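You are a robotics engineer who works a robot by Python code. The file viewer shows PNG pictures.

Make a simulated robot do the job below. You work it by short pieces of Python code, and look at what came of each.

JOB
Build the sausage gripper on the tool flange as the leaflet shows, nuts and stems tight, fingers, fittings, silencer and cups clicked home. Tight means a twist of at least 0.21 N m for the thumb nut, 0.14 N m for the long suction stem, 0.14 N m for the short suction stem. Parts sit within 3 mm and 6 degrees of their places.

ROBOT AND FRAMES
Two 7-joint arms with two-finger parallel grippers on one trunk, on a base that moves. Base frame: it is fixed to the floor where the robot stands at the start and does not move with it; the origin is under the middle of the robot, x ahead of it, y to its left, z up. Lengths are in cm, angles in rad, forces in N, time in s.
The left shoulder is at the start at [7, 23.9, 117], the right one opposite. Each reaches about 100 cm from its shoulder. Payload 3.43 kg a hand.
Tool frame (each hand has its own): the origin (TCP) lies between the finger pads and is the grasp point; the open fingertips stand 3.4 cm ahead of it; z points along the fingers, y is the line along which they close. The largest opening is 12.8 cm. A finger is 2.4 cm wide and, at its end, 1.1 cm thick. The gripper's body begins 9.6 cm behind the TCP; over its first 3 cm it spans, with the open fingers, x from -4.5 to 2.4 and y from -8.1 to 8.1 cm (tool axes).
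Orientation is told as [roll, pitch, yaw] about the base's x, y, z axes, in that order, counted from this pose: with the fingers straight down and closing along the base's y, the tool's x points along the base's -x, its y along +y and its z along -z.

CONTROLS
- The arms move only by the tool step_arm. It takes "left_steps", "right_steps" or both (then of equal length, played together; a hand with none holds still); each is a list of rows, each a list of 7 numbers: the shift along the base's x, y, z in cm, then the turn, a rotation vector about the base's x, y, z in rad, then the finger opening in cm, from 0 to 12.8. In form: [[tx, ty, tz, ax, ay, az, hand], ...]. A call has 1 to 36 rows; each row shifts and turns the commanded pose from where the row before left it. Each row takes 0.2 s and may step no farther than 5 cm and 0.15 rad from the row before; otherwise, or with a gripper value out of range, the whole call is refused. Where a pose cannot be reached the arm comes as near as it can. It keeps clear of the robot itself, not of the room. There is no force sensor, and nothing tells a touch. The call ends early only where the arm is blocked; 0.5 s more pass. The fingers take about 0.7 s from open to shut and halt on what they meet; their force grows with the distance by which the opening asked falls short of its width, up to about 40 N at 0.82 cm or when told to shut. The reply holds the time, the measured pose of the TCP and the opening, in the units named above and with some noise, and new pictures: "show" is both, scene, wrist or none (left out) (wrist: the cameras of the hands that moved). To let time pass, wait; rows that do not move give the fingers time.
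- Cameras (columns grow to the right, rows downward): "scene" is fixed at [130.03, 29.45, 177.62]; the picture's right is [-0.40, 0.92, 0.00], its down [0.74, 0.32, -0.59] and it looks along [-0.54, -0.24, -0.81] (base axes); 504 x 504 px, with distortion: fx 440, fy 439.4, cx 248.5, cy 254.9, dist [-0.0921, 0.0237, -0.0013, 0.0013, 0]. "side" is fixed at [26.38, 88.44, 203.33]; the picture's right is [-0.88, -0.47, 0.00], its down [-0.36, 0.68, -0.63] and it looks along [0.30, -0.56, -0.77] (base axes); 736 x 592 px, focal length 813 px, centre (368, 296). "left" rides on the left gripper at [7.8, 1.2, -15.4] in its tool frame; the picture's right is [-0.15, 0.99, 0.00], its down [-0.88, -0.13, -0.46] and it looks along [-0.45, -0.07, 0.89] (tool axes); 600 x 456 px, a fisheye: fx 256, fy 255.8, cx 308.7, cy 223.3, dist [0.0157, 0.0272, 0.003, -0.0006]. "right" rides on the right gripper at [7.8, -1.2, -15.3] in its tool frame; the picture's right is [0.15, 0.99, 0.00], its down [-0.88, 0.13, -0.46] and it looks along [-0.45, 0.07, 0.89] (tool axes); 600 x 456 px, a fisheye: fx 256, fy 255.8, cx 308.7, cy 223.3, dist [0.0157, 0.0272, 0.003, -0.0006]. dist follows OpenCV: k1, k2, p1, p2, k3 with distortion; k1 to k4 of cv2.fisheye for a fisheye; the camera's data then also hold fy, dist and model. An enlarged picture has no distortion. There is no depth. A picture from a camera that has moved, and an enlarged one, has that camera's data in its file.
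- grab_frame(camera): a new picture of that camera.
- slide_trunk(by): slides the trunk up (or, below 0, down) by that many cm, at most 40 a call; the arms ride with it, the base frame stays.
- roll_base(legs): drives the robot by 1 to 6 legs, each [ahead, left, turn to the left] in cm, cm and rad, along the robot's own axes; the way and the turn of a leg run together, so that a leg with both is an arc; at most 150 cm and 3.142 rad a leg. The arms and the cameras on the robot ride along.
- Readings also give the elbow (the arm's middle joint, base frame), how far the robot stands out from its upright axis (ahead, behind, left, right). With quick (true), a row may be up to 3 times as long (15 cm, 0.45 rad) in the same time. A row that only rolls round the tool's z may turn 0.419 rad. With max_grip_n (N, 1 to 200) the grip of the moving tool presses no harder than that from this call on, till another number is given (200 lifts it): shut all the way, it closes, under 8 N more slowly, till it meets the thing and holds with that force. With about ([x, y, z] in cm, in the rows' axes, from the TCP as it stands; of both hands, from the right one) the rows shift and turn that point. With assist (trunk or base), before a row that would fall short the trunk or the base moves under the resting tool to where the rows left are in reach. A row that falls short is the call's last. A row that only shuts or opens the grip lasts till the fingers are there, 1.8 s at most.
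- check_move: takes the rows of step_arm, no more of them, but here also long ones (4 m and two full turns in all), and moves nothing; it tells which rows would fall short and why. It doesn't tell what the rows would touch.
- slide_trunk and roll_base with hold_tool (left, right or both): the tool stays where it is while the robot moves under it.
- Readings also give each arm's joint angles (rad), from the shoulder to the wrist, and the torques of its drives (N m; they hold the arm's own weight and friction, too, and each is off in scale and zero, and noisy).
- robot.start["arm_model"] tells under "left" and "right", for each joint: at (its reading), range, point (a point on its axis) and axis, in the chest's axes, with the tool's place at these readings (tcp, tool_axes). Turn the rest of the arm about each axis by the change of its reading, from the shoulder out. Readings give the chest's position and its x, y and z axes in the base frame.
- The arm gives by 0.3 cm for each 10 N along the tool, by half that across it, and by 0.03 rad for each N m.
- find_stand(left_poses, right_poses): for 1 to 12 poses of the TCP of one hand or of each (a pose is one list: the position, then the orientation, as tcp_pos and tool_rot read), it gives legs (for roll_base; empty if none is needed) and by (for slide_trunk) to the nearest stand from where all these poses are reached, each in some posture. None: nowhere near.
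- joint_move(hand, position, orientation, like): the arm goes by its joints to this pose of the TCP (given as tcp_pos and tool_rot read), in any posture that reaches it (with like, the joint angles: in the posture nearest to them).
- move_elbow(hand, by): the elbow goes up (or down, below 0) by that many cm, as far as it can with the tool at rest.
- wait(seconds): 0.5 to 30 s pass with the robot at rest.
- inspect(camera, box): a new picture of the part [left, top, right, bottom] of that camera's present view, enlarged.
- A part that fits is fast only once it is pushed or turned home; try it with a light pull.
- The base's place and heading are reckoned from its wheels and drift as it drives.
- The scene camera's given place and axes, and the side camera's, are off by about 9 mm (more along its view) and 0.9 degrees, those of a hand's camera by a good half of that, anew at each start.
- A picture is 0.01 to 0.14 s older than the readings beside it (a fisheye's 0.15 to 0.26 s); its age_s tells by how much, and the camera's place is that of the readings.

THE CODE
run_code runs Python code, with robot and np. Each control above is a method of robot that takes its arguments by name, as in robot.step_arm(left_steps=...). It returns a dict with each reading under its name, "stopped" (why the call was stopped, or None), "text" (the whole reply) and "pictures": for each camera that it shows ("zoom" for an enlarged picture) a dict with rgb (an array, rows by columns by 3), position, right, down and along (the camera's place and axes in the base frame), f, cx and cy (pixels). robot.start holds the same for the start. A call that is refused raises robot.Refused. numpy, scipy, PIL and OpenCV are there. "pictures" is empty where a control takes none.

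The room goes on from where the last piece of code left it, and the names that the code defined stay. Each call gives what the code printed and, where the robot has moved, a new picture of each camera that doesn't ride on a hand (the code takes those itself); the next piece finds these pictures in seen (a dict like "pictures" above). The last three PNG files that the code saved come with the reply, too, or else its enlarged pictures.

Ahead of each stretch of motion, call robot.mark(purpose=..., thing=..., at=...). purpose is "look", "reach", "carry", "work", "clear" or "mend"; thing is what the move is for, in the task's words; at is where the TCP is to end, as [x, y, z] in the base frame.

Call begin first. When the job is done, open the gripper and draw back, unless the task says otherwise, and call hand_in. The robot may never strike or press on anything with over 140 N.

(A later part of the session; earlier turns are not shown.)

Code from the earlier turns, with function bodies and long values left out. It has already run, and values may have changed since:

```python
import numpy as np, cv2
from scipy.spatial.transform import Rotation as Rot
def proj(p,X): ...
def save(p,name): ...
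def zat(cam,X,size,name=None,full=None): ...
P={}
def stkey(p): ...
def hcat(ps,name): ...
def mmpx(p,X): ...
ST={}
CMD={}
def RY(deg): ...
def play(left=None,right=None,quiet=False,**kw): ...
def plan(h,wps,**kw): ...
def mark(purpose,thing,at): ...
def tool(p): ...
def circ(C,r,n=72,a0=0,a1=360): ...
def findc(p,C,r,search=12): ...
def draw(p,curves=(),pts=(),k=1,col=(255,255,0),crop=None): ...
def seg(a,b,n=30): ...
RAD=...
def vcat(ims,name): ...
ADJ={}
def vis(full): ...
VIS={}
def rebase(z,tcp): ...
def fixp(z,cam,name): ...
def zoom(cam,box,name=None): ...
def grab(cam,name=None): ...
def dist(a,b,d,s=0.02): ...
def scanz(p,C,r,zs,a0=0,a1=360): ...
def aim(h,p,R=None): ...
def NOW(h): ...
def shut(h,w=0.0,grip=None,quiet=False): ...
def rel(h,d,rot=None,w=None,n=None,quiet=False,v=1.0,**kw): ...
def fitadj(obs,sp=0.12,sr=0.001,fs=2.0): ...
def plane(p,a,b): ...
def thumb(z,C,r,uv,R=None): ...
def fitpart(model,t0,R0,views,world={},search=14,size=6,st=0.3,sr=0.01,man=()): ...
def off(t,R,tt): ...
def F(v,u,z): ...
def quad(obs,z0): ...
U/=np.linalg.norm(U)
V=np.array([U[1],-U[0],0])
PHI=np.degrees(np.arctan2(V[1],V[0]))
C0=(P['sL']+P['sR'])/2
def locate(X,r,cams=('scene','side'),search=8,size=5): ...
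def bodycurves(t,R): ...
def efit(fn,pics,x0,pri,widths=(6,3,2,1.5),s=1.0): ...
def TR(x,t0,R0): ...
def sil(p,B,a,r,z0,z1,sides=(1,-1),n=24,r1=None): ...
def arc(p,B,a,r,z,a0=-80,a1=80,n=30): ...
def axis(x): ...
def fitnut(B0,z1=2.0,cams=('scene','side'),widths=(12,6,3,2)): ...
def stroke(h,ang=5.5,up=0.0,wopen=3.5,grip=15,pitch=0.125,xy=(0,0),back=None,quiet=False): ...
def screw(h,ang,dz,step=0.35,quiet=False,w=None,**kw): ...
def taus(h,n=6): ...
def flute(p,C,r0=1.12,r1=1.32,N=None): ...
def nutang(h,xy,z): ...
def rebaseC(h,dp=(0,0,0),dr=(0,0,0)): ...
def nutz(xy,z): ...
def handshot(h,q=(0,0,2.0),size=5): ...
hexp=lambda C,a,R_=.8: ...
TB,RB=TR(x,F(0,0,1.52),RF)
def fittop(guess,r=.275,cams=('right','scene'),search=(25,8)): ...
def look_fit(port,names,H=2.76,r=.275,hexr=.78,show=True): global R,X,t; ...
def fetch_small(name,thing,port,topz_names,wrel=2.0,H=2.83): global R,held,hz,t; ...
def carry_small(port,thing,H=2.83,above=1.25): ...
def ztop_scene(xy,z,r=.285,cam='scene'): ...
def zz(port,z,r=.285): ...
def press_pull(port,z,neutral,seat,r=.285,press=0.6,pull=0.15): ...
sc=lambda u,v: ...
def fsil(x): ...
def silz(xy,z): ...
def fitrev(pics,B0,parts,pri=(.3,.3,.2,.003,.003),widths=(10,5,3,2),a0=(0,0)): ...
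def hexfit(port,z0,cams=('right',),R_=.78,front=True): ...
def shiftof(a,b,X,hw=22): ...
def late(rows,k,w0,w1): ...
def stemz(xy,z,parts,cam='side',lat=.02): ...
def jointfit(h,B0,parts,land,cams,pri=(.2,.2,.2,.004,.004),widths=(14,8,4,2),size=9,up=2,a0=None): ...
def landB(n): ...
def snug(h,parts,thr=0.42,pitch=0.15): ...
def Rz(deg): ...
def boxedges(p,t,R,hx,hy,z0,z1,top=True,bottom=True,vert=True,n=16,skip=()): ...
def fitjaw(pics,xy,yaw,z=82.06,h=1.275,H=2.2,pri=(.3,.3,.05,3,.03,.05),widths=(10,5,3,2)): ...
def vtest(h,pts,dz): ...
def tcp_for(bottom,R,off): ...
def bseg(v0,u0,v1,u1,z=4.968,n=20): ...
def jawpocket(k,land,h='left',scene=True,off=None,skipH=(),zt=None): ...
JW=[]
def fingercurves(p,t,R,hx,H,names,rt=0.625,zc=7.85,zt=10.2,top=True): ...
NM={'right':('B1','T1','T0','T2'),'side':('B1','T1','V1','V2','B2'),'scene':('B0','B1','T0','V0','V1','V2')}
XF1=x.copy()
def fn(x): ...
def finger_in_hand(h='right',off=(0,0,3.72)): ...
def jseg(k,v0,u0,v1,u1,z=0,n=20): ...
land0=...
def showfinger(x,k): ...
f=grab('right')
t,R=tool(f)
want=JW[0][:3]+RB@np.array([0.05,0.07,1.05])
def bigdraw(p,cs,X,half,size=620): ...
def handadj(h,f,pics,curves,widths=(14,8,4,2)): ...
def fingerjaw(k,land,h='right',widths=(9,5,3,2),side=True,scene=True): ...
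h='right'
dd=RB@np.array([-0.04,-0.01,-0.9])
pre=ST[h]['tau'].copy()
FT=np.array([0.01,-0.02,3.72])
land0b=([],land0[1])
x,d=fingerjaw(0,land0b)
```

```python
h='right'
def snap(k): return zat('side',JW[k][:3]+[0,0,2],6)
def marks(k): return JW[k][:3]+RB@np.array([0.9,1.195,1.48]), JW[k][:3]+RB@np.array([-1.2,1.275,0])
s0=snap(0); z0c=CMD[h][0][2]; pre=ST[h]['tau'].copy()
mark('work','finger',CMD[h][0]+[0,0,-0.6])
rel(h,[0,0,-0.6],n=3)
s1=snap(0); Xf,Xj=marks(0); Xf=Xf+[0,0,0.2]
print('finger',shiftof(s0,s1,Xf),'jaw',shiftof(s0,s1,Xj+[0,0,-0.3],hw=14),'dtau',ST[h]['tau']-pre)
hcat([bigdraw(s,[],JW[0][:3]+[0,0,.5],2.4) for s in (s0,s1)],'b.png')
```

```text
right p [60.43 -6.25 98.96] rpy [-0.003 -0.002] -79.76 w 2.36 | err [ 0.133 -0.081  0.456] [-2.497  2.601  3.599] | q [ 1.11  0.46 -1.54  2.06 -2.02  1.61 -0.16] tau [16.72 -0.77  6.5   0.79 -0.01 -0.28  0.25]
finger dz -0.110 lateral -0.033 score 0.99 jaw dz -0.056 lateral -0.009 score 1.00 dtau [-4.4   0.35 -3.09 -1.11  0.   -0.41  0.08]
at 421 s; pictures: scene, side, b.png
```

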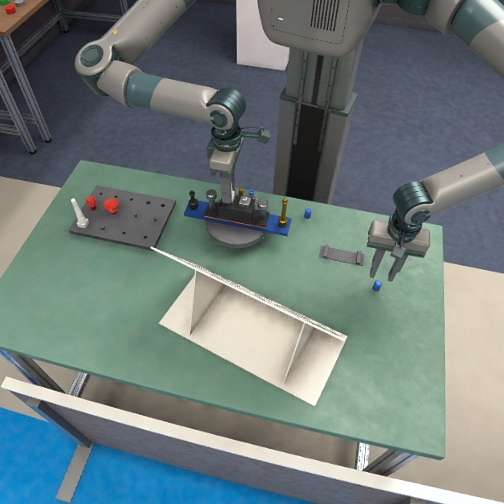

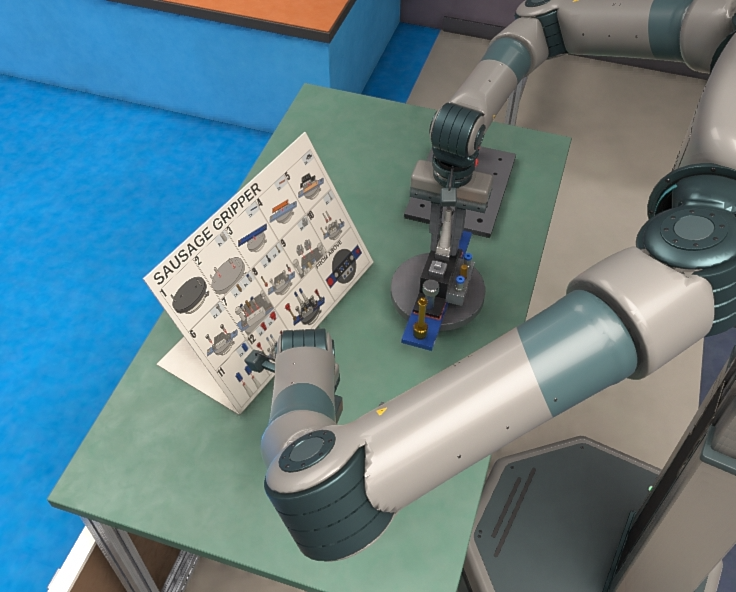

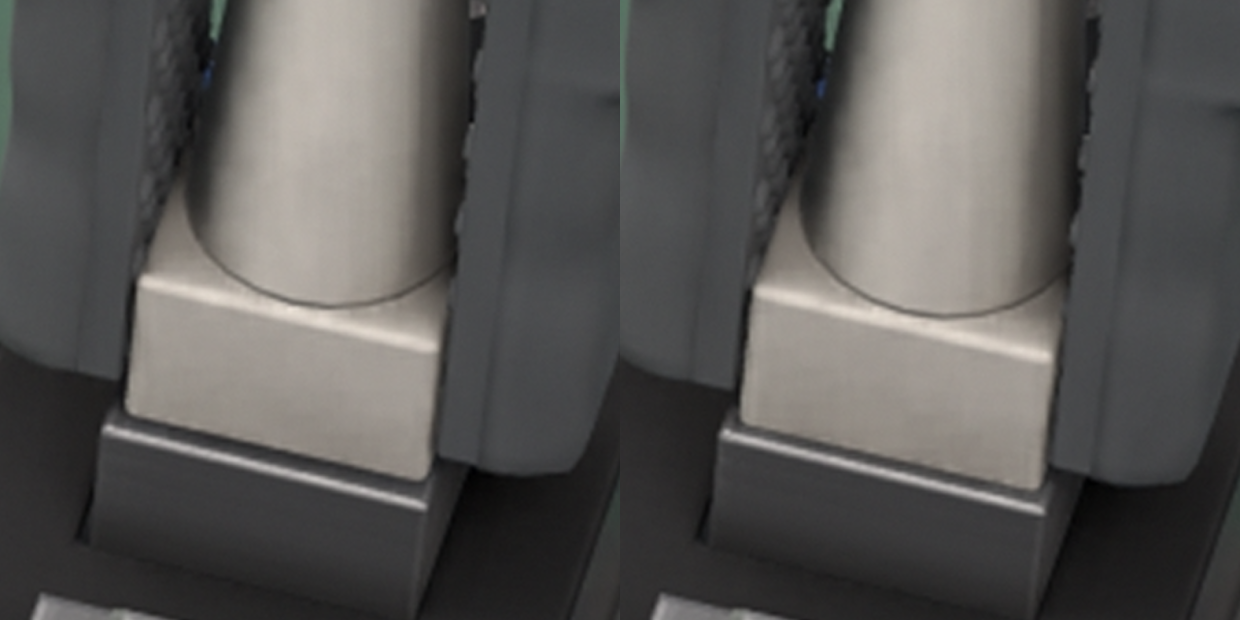

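```python
h='right'
mark('work','finger',CMD[h][0]+[0,0,-0.35])
rel(h,[0,0,-0.35],n=2)
s2=snap(0)
print('finger',shiftof(s1,s2,Xf),'jaw',shiftof(s1,s2,Xj+[0,0,-0.3],hw=14),'dtau',ST[h]['tau']-pre)
hcat([bigdraw(s,[],JW[0][:3]+[0,0,.5],2.4) for s in (s0,s1,s2)],'b.png')
```

```text
right p [60.42 -6.24 98.95] rpy [-0.003 -0.002] -79.76 w 2.36 | err [ 0.123 -0.071  0.796] [-2.497  2.601  3.599] | q [ 1.11  0.46 -1.54  2.06 -2.02  1.61 -0.16] tau [13.62 -0.84  4.74 -0.42 -0.32 -0.37  0.09]
finger dz -0.007 lateral -0.004 score 1.00 jaw dz -0.013 lateral 0.001 score 1.00 dtau [-7.5   0.28 -4.85 -2.32 -0.31 -0.5  -0.08]
at 422 s; pictures: scene, side, b.png
```

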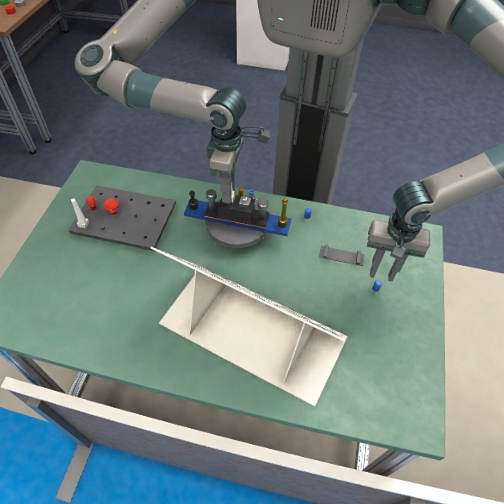

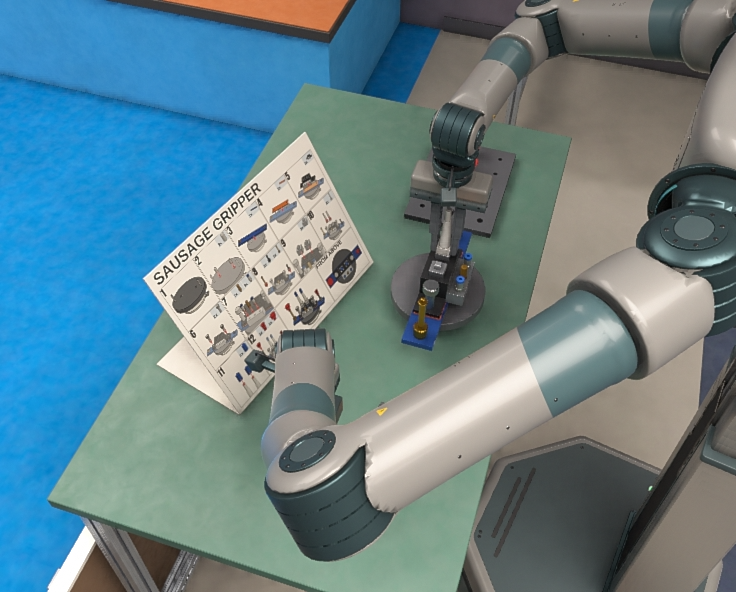

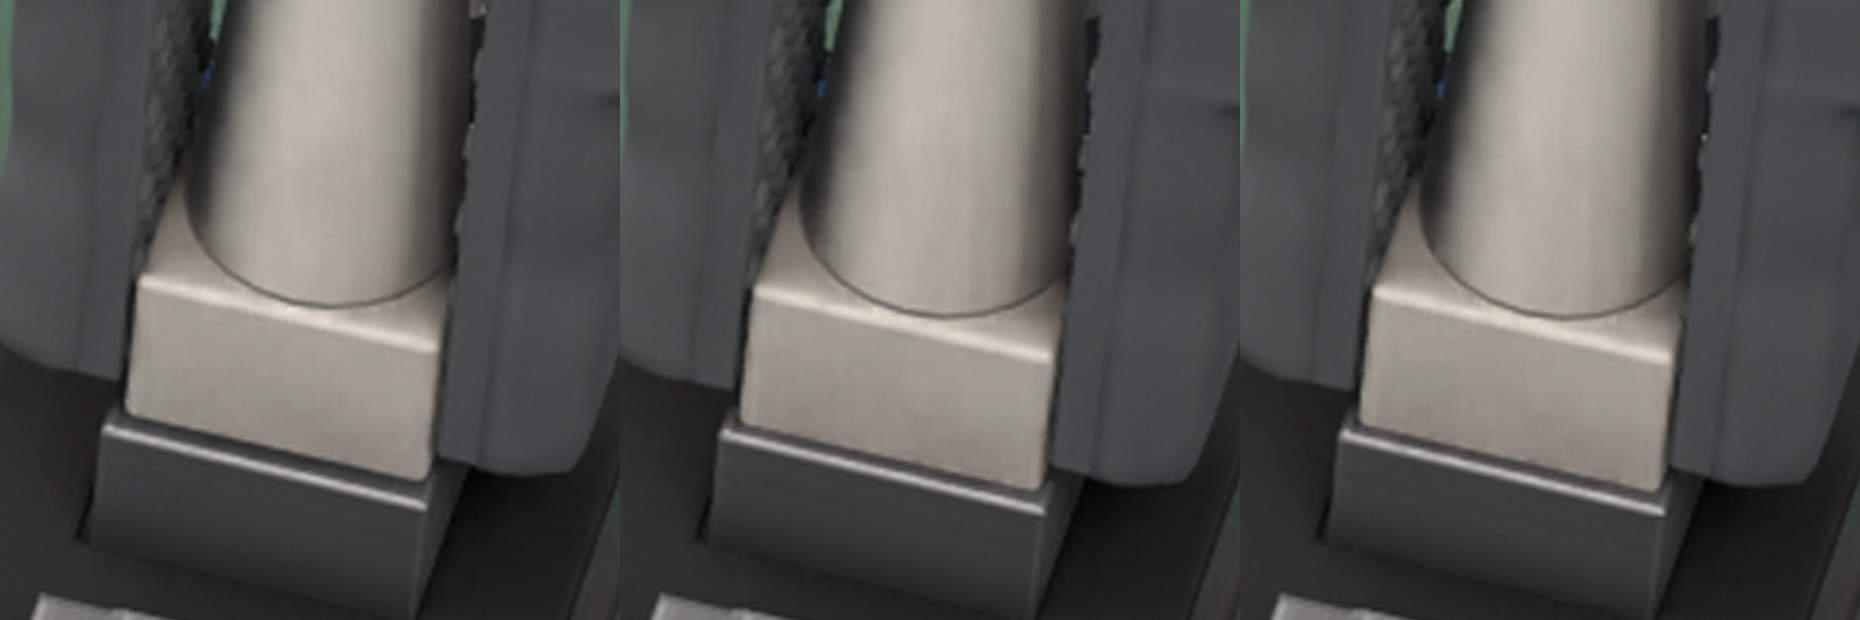

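```python
h='right'
mark('work','finger',CMD[h][0]+[0,0,1.06])
rel(h,[0,0,1.06],n=3)
s3=snap(0)
print('finger',shiftof(s2,s3,Xf),'jaw',shiftof(s2,s3,Xj+[0,0,-0.3],hw=14),'dtau',ST[h]['tau']-pre)
hcat([bigdraw(s,[],JW[0][:3]+[0,0,.5],2.4) for s in (s0,s2,s3)],'b.png')
```

```text
right p [60.43 -6.22 99.08] rpy [-0.003 -0.002] -79.81 w 2.36 | err [ 0.133 -0.051 -0.134] [-2.496  2.602  2.599] | q [ 1.11  0.46 -1.54  2.06 -2.02  1.61 -0.16] tau [22.46 -0.33 10.35  2.56  0.26  0.4   0.16]
finger dz 0.081 lateral 0.012 score 0.99 jaw dz 0.083 lateral 0.012 score 1.00 dtau [ 1.34  0.79  0.76  0.66  0.27  0.27 -0.01]
at 423 s; pictures: scene, side, b.png
```

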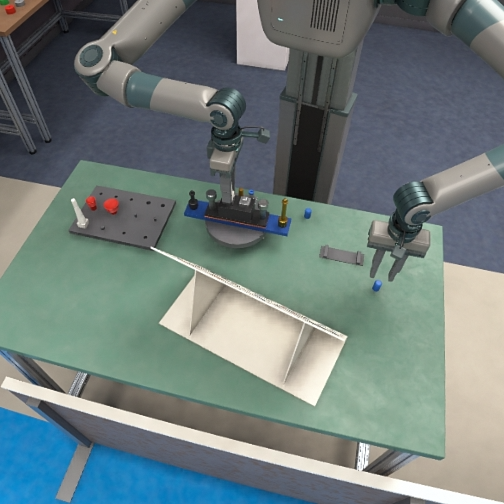

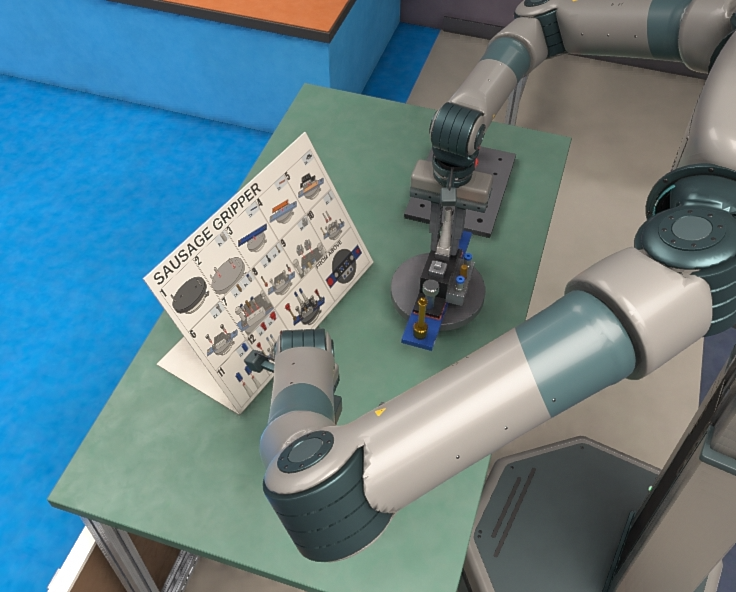

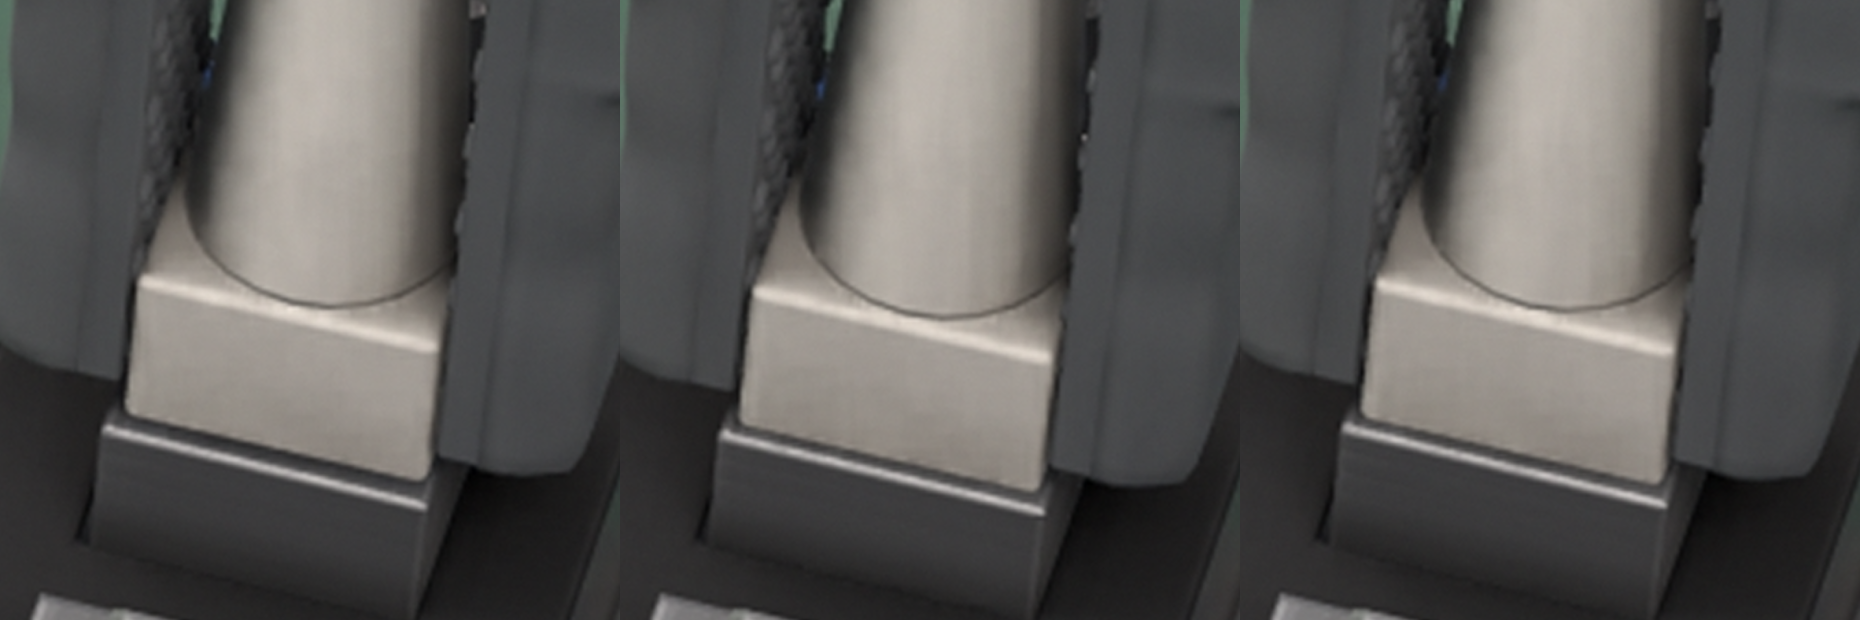

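```python
h='right'
c3=zat('scene',JW[0][:3]+[0,0,1],5)
mark('work','finger',CMD[h][0]+[0,0,0.17])
rel(h,[0,0,0.17],n=1)
s4=snap(0); c4=zat('scene',JW[0][:3]+[0,0,1],5)
print('finger',shiftof(s2,s4,Xf),'jaw',shiftof(s2,s4,Xj+[0,0,-0.3],hw=14),'dtau',ST[h]['tau']-pre)
hcat([bigdraw(s,[],JW[0][:3]+[0,0,.5],2.4) for s in (s2,s4)]+[bigdraw(c4,[],JW[0][:3]+[0,1.5,0],3.5)],'b.png')
```

```text
right p [60.43 -6.23 99.11] rpy [-0.003 -0.002] -79.81 w 2.36 | err [ 0.133 -0.061 -0.274] [-2.496  2.602  2.599] | q [ 1.11  0.46 -1.54  2.07 -2.02  1.61 -0.16] tau [22.53 -0.24 10.12  2.53  0.41  0.34  0.1 ]
finger dz 0.161 lateral 0.020 score 0.99 jaw dz 0.158 lateral 0.019 score 0.99 dtau [ 1.41  0.88  0.53  0.63  0.42  0.21 -0.07]
at 423 s; pictures: scene, side, b.png
```

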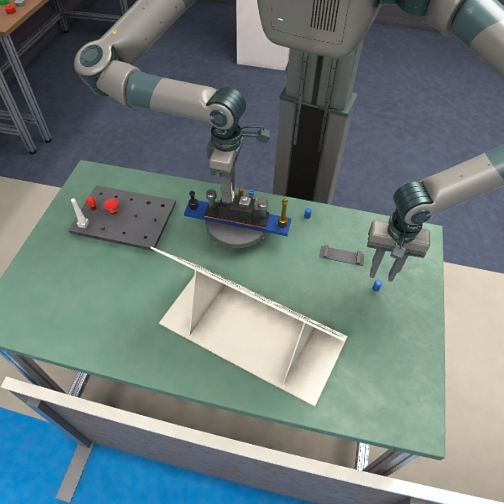

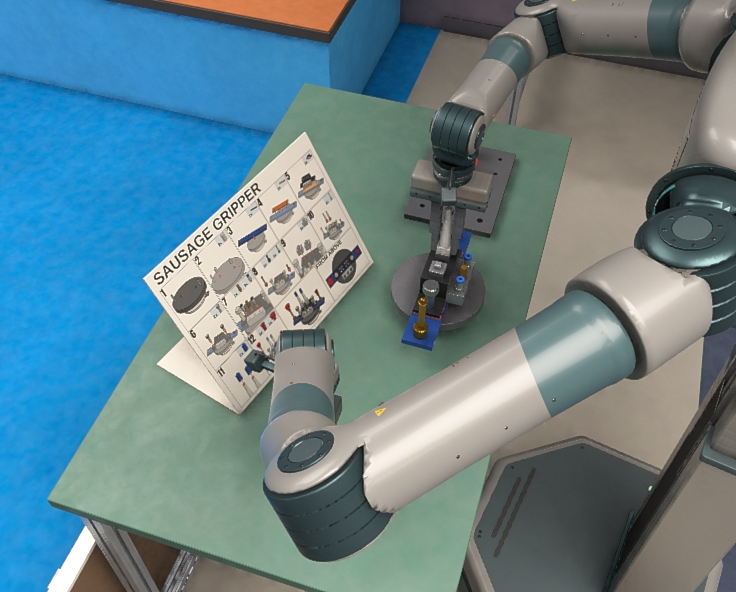

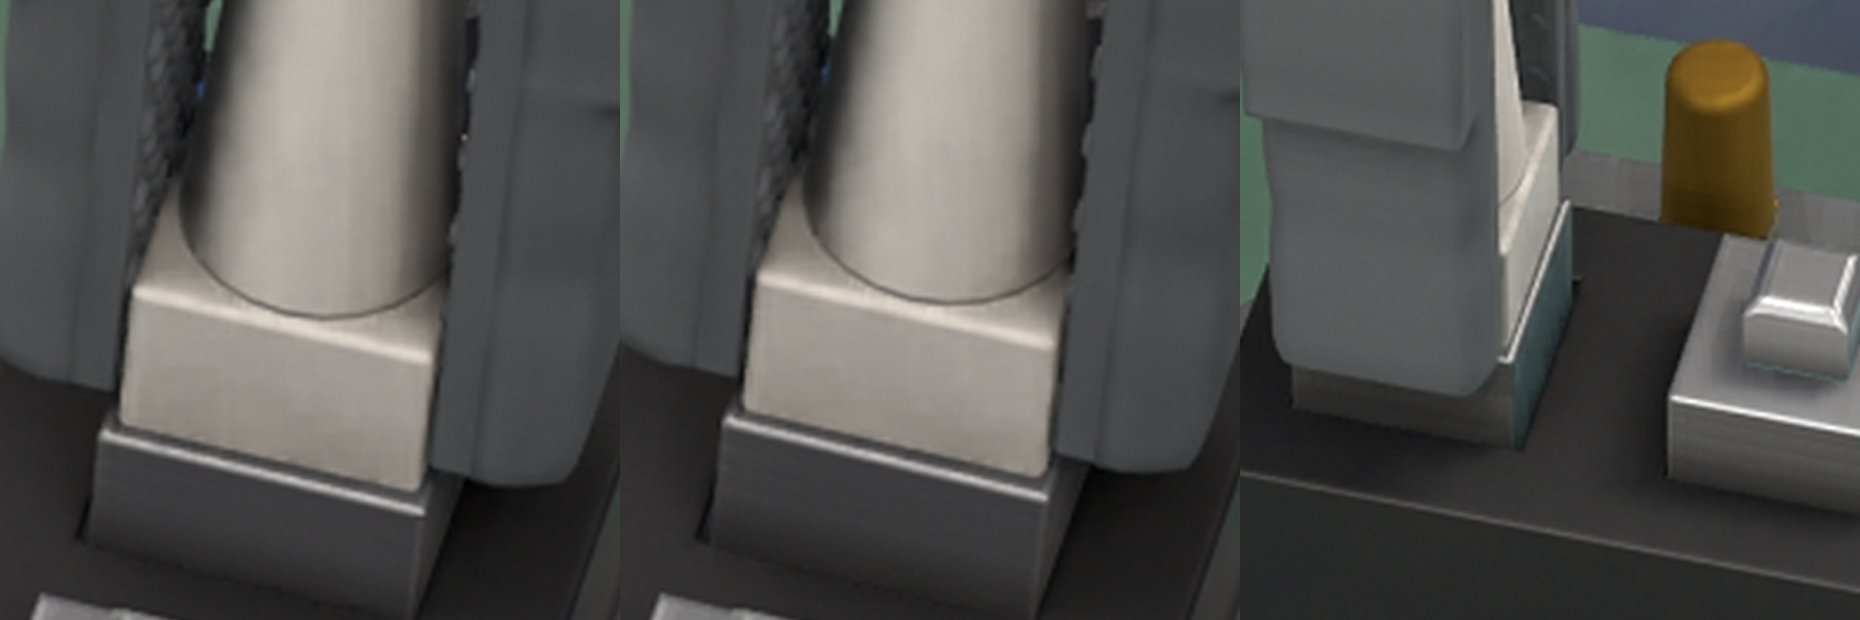

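```python
h='right'
pp=[zat('side',np.r_[P['fi2'][:2],88.5],12),zat('scene',np.r_[P['fi2'][:2],88.5],12)]
def fn(x): return [fingercurves(p,x[:3],Rz(x[3]),1.191,1.47,NM[p['cam']],rt=.6,top=True) for p in pp]
XF2=efit(fn,pp,np.r_[XF1[:2]+P['fi2'][:2]-P['fi1'][:2],83.47,PHI],[.3,.3,.1,3],(10,6,3,2)); print(XF2)
hcat([draw(p,c) for p,c in zip(pp,fn(XF2))],'b.png')
mark('work','finger',CMD[h][0]+[0,0,-0.45])
rel(h,[0,0,-0.45],n=2)
s5=snap(0); print('finger',shiftof(s2,s5,Xf),'jaw',shiftof(s2,s5,Xj+[0,0,-0.3],hw=14))
p0=CMD[h][0].copy(); e=np.array([0.05,-0.03,-0.17]); g=np.r_[XF2[:2],87.15]-e
rows=plan(h,[(p0+[0,0,2.0],None,3.5),(p0-2.0*U+[0,0,3.3],None,3.5),(p0-7*U+[0,0,3.5],None,3.5),(np.r_[(g+4.5*U)[:2],99],None,3.5),(g+[0,0,7],None,3.5),(g,None,3.5)],v=3.2,blend=2.0)
rows=np.vstack([[[0,0,0,0,0,0,3.5]]*2,rows])
cs=np.cumsum(rows[:,:3],0)+p0
print(np.round(np.c_[cs,(cs-p0)@V,(cs-g)@V,(cs-g)@U],1)); print(robot.check_move(right_steps=np.array(rows).tolist())['text'])
```

```text
efit med 0.23 used 202 / 224
[ 76.786 -44.809  83.45   10.528]
right p [60.36 -6.27 98.91] rpy [-0.001 -0.003] -79.7 w 2.36 | err [ 0.063 -0.101 -0.024] [-3.129  0.455  4.601] | q [ 1.11  0.46 -1.54  2.06 -2.02  1.61 -0.16] tau [19.61 -1.12  8.74  1.66  0.49  0.1   0.1 ]
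finger dz 0.056 lateral 0.019 score 0.99 jaw dz 0.056 lateral 0.014 score 1.00
[[ 60.3  -6.2  98.9   0.   -9.5  40.9]
 [ 60.3  -6.2  98.9   0.   -9.5  40.9]
 [ 60.3  -6.2 100.4  -0.   -9.5  40.8]
 [ 60.7  -8.2 102.   -0.   -9.5  38.8]
 [ 61.2 -11.4 102.4   0.   -9.5  35.6]
 [ 62.2 -14.2 102.3   0.4  -9.   32.6]
 [ 63.6 -16.9 101.9   1.3  -8.1  29.7]
 [ 65.  -19.6 101.6   2.3  -7.2  26.8]
 [ 66.4 -22.3 101.3   3.2  -6.3  23.9]
 [ 67.8 -25.  100.9   4.1  -5.3  21. ]
 [ 69.3 -27.7 100.6   5.1  -4.4  18.1]
 [ 70.7 -30.4 100.3   6.   -3.5  15.2]
 [ 72.1 -33.1  99.9   6.9  -2.5  12.3]
 [ 73.5 -35.8  99.6   7.9  -1.6   9.4]
 [ 75.  -38.5  99.2   8.8  -0.7   6.5]
 [ 76.  -41.   98.2   9.4  -0.    3.9]
 [ 76.4 -43.1  96.1   9.5  -0.    1.7]
 [ 76.7 -44.6  93.7   9.5   0.    0.2]
 [ 76.7 -44.8  90.7   9.5   0.    0. ]
 [ 76.7 -44.8  88.4   9.5   0.    0. ]
 [ 76.7 -44.8  87.3   9.5   0.    0. ]]
every row is in reach
at 424 s; pictures: scene, side, b.png
```

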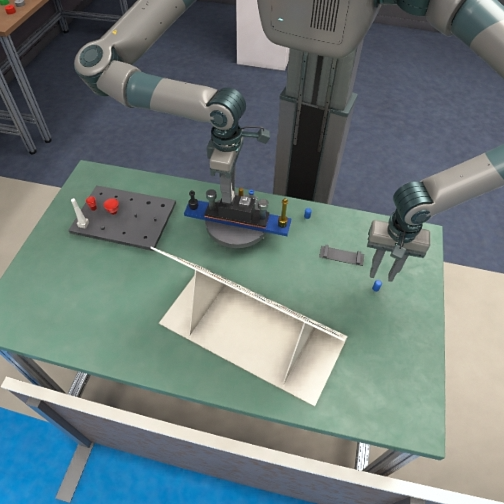

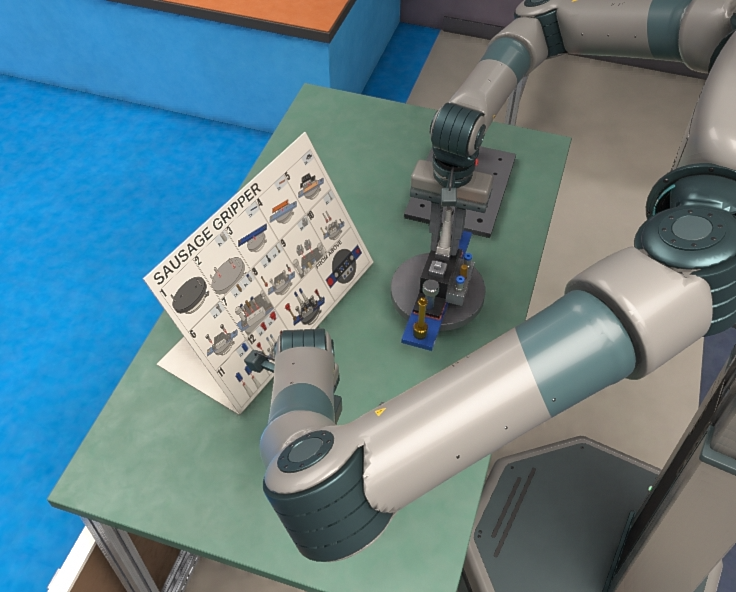

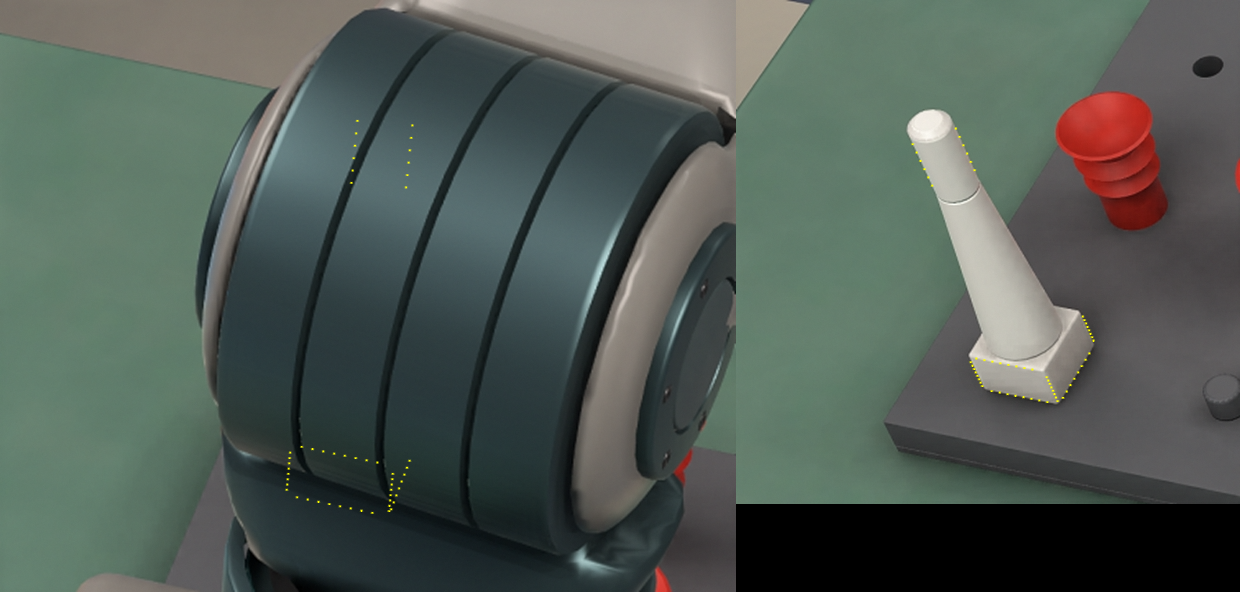

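```python
h='right'
mark('clear','finger',p0-7*U+[0,0,3.5]); mark('reach','finger',g)
r=play(right=rows)
fr=grab('right'); t,R=tool(fr)
ph=zat('right',np.r_[XF2[:2],85.5],7,None,fr)
def fn(x):
    return [fingercurves(ph,x[:3],Rz(x[3]),1.195,1.48,('B1','T1','V1','V2'),top=False)]
x=efit(fn,[ph],np.r_[(t+R@[0,0,3.75]),10.3],[.3,.3,.1,2],(16,8,4,2)); print(x,'in tool',R.T@(x[:3]-t))
hcat([draw(ph,fn(x)[0]),zat('side',np.r_[XF2[:2],85],8),zat('side',JW[0][:3]+[0,0,4],14)],'a.png')
```

```text
right p [ 76.78 -44.76  87.32] rpy [-0.003 -0.005] -79.7 w 3.46 | err [ 0.044  0.019 -0.   ] [-5.451  2.07   4.594] | q [ 1.02  0.88 -1.47  1.29 -1.83  1.16 -1.31] tau [22.35  5.91 10.12  0.88 -0.01  0.22  0.28]
efit med 0.23 used 64 / 64
[ 76.832 -44.693  83.474   9.86 ] in tool [0.066 0.073 3.845]
at 430 s; pictures: scene, side
```

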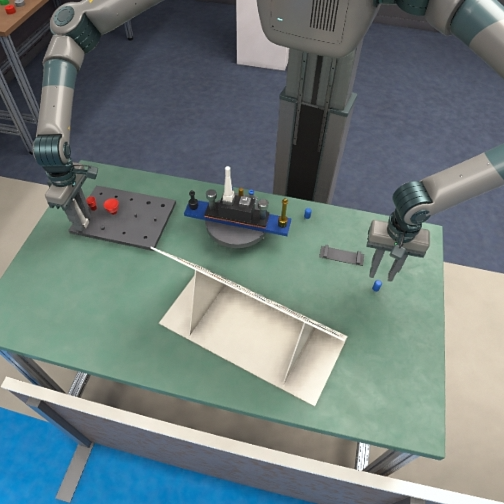

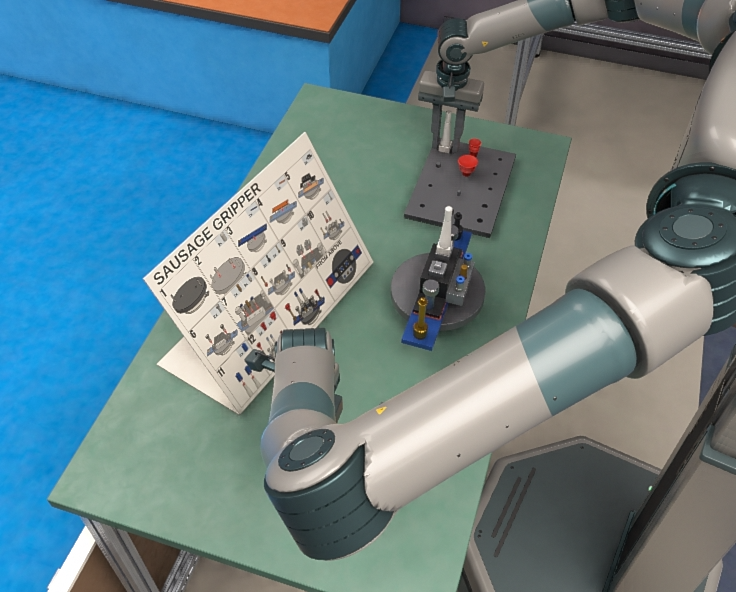

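```python
h='right'
mark('reach','finger',CMD[h][0])
r=shut(h,0,grip=25)
FT=finger_in_hand(off=(0.06,0,3.84))
hcat([zat('side',JW[0][:3]+[0,0,4],14),zat('scene',JW[0][:3]+[0,0,4],14)],'t.png')
p0=CMD[h][0].copy(); e=np.array([0.1,-0.15,-0.12])
J1=JW[1][:3]; tg=tcp_for(J1+[0,0,1.15],RY(PHI-90),np.array([FT[0],-0.02,FT[2]-0.08]))-e
hz=tg[2]+1.3
rows=plan(h,[(p0+[0,0,2.5],None,None),(p0+[0,0,5.0],None,None),((71.5,-24,100.5),None,None),(np.r_[(tg+6.6*V-5*U)[:2],hz],None,None),(np.r_[(tg+4.6*V-0.2*U)[:2],hz],None,None),(np.r_[(tg+0.3*V)[:2],hz-0.2],None,None),(tg,None,None)],v=2.8,blend=2.0)
cs=np.cumsum(rows[:,:3],0)+p0+e; dv=(cs-JW[0][:3])@V; du=(cs-JW[0][:3])@U
print(np.round(np.c_[cs,dv,du,np.hypot(np.maximum(abs(dv)-3.1,0),np.maximum(abs(du)-1.2,0))-1.1],1)); print(robot.check_move(right_steps=np.array(rows).tolist())['text'])
```

```text
right p [ 76.77 -44.73  87.31] rpy [-0.003 -0.005] -79.7 w 2.37 | err [ 0.034  0.049 -0.01 ] [-5.451  2.07   4.594] | q [ 1.02  0.88 -1.47  1.29 -1.83  1.16 -1.31] tau [20.99  5.49  9.76 -0.01  0.17  0.48  0.1 ]
efit med 0.16 used 94 / 94
[ 76.742 -44.7    83.407  10.399  -0.002   0.001] in tool [ 0.043 -0.01   3.903]
[[ 76.8 -44.9  88.5   9.5 -40.9  39.1]
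 [ 76.8 -44.9  91.1   9.5 -40.9  39.1]
 [ 76.5 -43.5  92.8   9.4 -39.4  37.6]
 [ 75.8 -41.   93.7   9.2 -36.9  35.1]
 [ 75.2 -38.6  94.7   9.  -34.4  32.6]
 [ 74.6 -36.2  95.6   8.8 -31.9  30.1]
 [ 74.  -33.8  96.6   8.6 -29.4  27.7]
 [ 73.4 -31.4  97.5   8.5 -26.9  25.2]
 [ 72.8 -28.9  98.5   8.3 -24.5  22.7]
 [ 72.2 -26.5  99.4   8.1 -22.   20.3]
 [ 71.6 -24.1 100.2   7.9 -19.5  17.8]
 [ 70.9 -21.5 100.5   7.7 -16.8  15.2]
 [ 70.3 -19.  100.7   7.6 -14.2  12.6]
 [ 69.7 -16.4 100.9   7.4 -11.5  10.1]
 [ 69.  -13.8 101.    7.2  -8.9   7.6]
 [ 68.4 -11.2 101.2   7.   -6.2   5.3]
 [ 67.7  -8.6 101.3   6.8  -3.6   3.3]
 [ 67.   -6.1 101.5   6.5  -0.9   2.3]
 [ 65.7  -3.8 101.5   5.7   1.6   1.5]
 [ 64.1  -1.9 101.5   4.4   3.6   1.7]
 [ 61.6  -1.7 101.4   2.    4.3   2. ]
 [ 59.9  -2.  100.9   0.2   4.4   2.1]
 [ 59.6  -2.  100.2   0.    4.4   2.1]]
every row is in reach
at 430 s; pictures: scene, side, b.png, t.png
```

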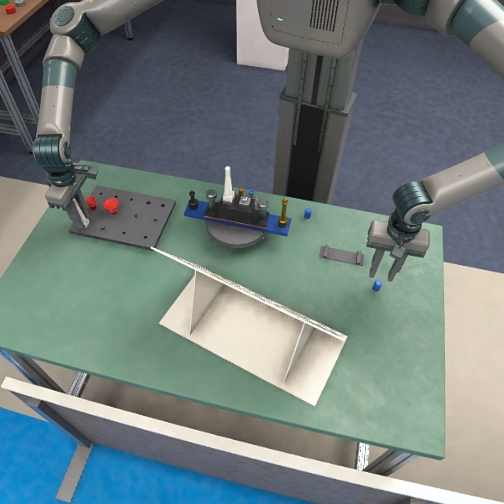

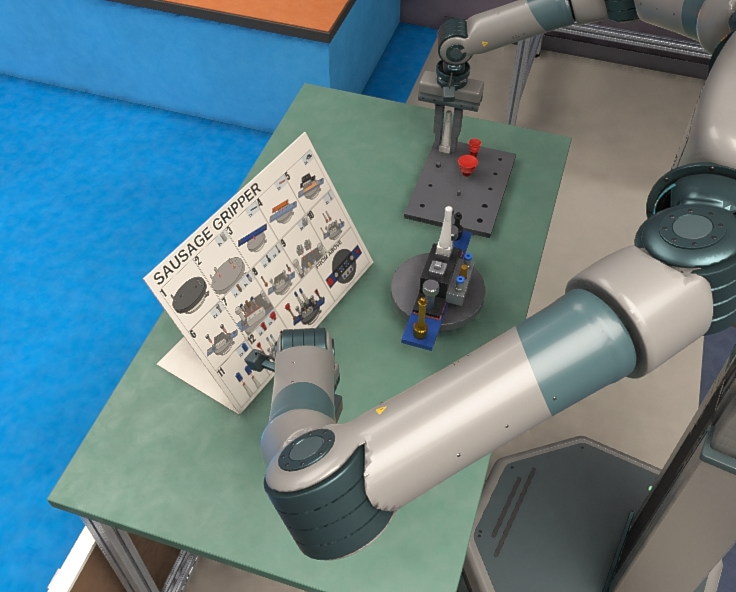

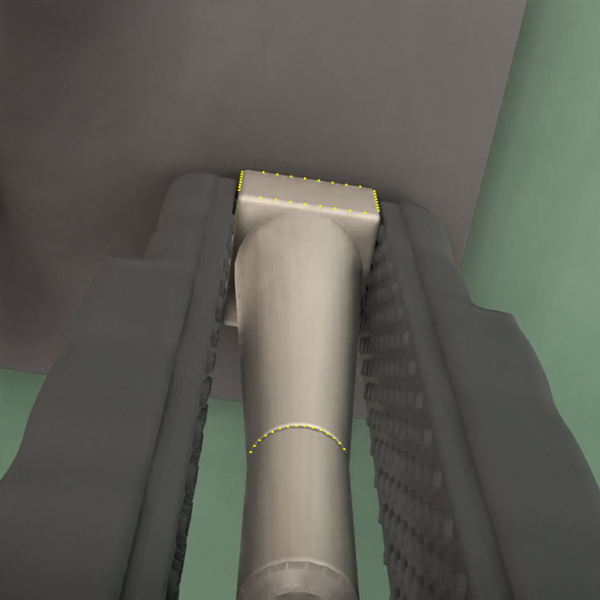

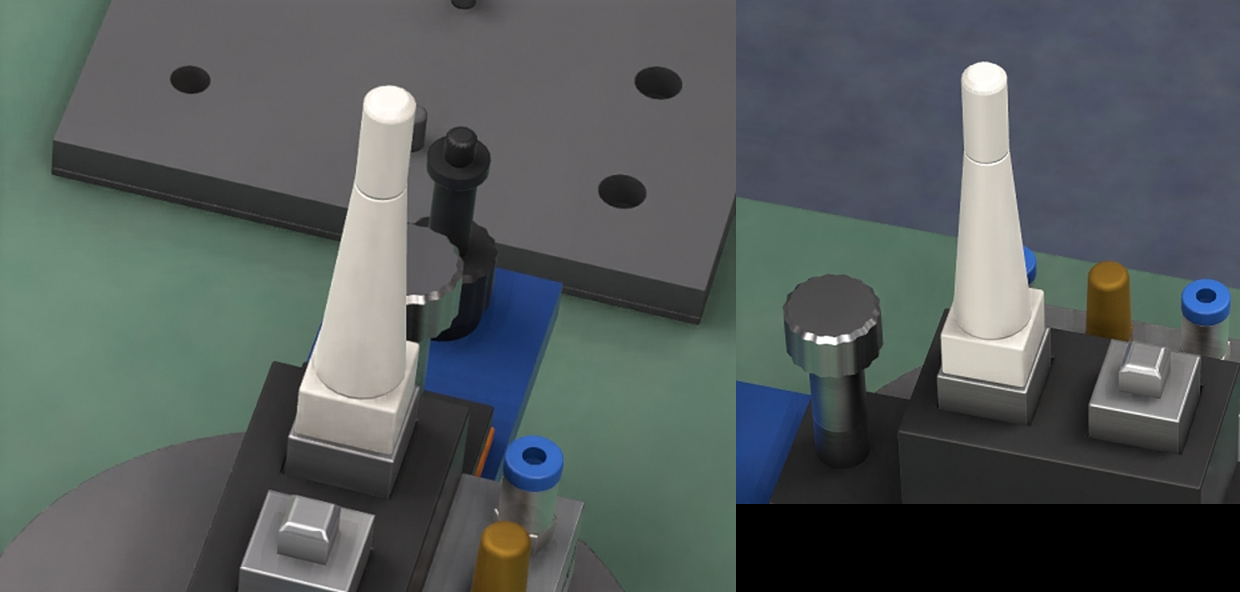

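```python
h='right'
mark('carry','finger',tg)
r=play(right=rows)
FT=np.array([0.05,-0.02,3.82])
land1=([jseg(1,-1.1,1.275,1.1,1.275)],
       [bseg(2.47,3.7,2.47,4.2,n=4),bseg(-2.47,3.7,-2.47,4.2,n=4),bseg(-2.3,4.365,2.3,4.365),circ(P['F3'],.285,24)[:0],circ(P['NL'],1.39,36)[:0]][:3])
f=grab(h); pw=zat(h,JW[1][:3]+RB@[0,2.5,0],14,None,f)
save(draw(pw,bodycurves(TB,RB)+[circ(P['F3'],.285,24),circ(P['F1'],.285,24),circ(P['NL'],1.39,36)]+land1[0],k=2),'a.png'); print(P['F3'],P['F1'],P['NL'],RAD)
```

```text
right p [ 59.45  -1.87 100.14] rpy [-0.003 -0.005] -79.81 w 2.36 | err [-0.086 -0.01  -0.197] [-5.449  2.075  2.594] | q [ 1.12  0.35 -1.54  2.03 -2.    1.64 -0.09] tau [21.48 -2.32  9.48  1.85  0.22  0.24  0.25]
[55.204 -2.011 94.53 ] [56.219 -7.722 94.545] [58.711  2.804 95.85 ] {'hR': 0.615, 'hL': 0.615, 'g1': 0.47, 'g2': 0.47, 'b1': 0.475, 'b4': 0.475, 'b2': 0.645, 'b3': 0.645, 'cupL': 2.09, 'cupS': 1.37, 'f1': 0.275, 'f2': 0.275, 'd1': 0.375, 'd2': 0.375, 'n1': 1.2, 'n2': 1.2, 'sR': 0.28, 'sL': 0.28, 'yel': 0.54, 'blk': 0.42, 'm1': 0.48, 'bh1': 0.49, 'bh2': 0.49, 'm2': 0.48, 'm3': 0.48, 'Y': 0.54, 'K': 0.42, 'M1p': 0.48, 'M2p': 0.48, 'M3p': 0.48, 'T1': 0.665, 'T2': 0.665, 'F3': 0.285, 'F1': 0.285, 'sil': 0.45, 'NL': 1.2, 'NR': 1.2}
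at 436 s; pictures: scene, side, a.png
```

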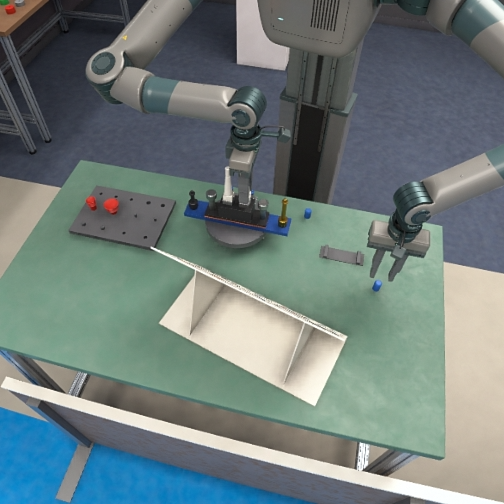

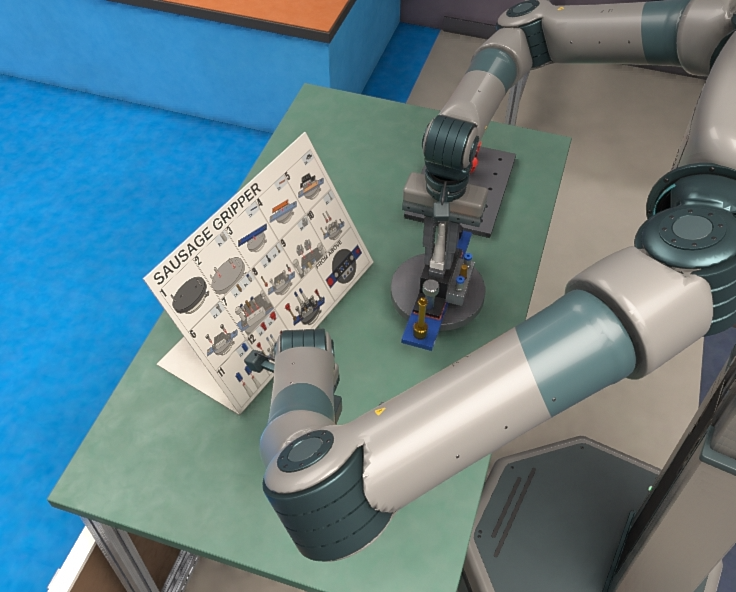

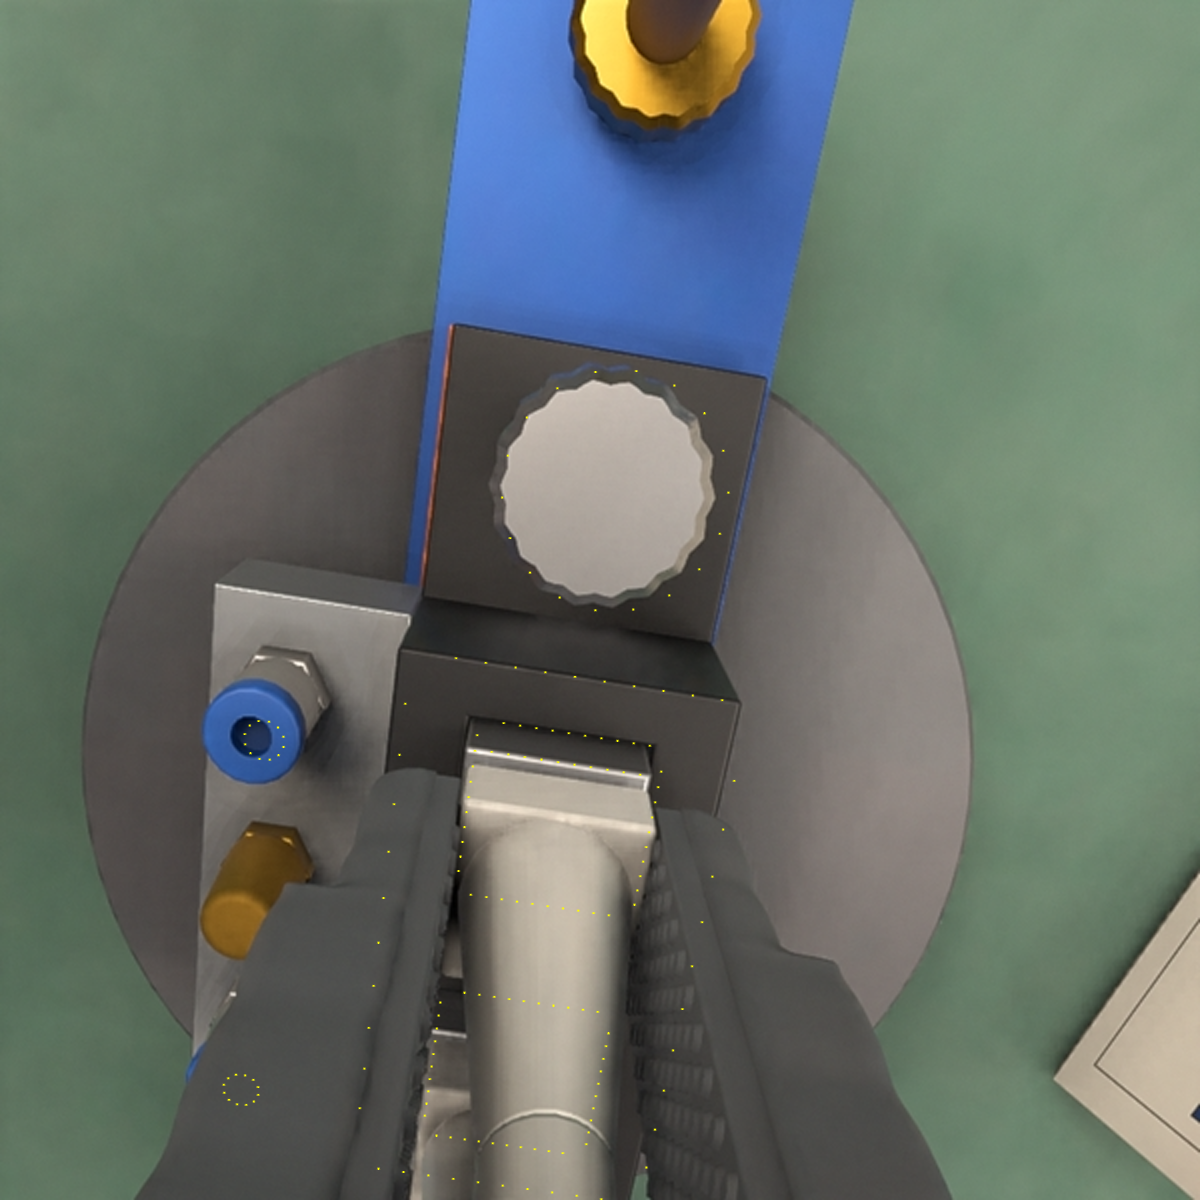

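```python
land1=([jseg(1,-1.1,1.275,1.1,1.275)],
       [bseg(2.47,2.8,2.47,4.2,n=12),bseg(-2.47,2.8,-2.47,4.2,n=12),bseg(-2.3,4.365,2.3,4.365),circ(P['F3'],.285,24),circ(C0,6.98,20,PHI+20,PHI+60)[:0]][:4])
x,d=fingerjaw(1,land1)
```

```text
efit med 0.37 used 88 / 88
 vision tcp [ 59.613  -1.884 100.004] rpy [-5.401 -4.063] -79.74 | -cmd [ 0.077 -0.024 -0.332] [-4.952  4.6    3.941] | -read [ 0.163 -0.014 -0.136] | -cam [ 0.163 -0.014 -0.136]
efit med 0.38 used 232 / 238
 vision tcp [ 59.622  -1.881 100.006] rpy [-5.562 -4.153] -79.71 | -cmd [ 0.086 -0.021 -0.33 ] [-5.069  4.742  4.343] | -read [ 0.172 -0.011 -0.134] | -cam [ 0.172 -0.011 -0.134]
finger foot - jaw top (v,u,z) [-0.045  0.202  1.12 ] yaw diff -0.15167108359589676 tilt [-0.002  0.   ] in tool [ 0.133 -0.054  3.643]
at 436 s; pictures: a.png
```

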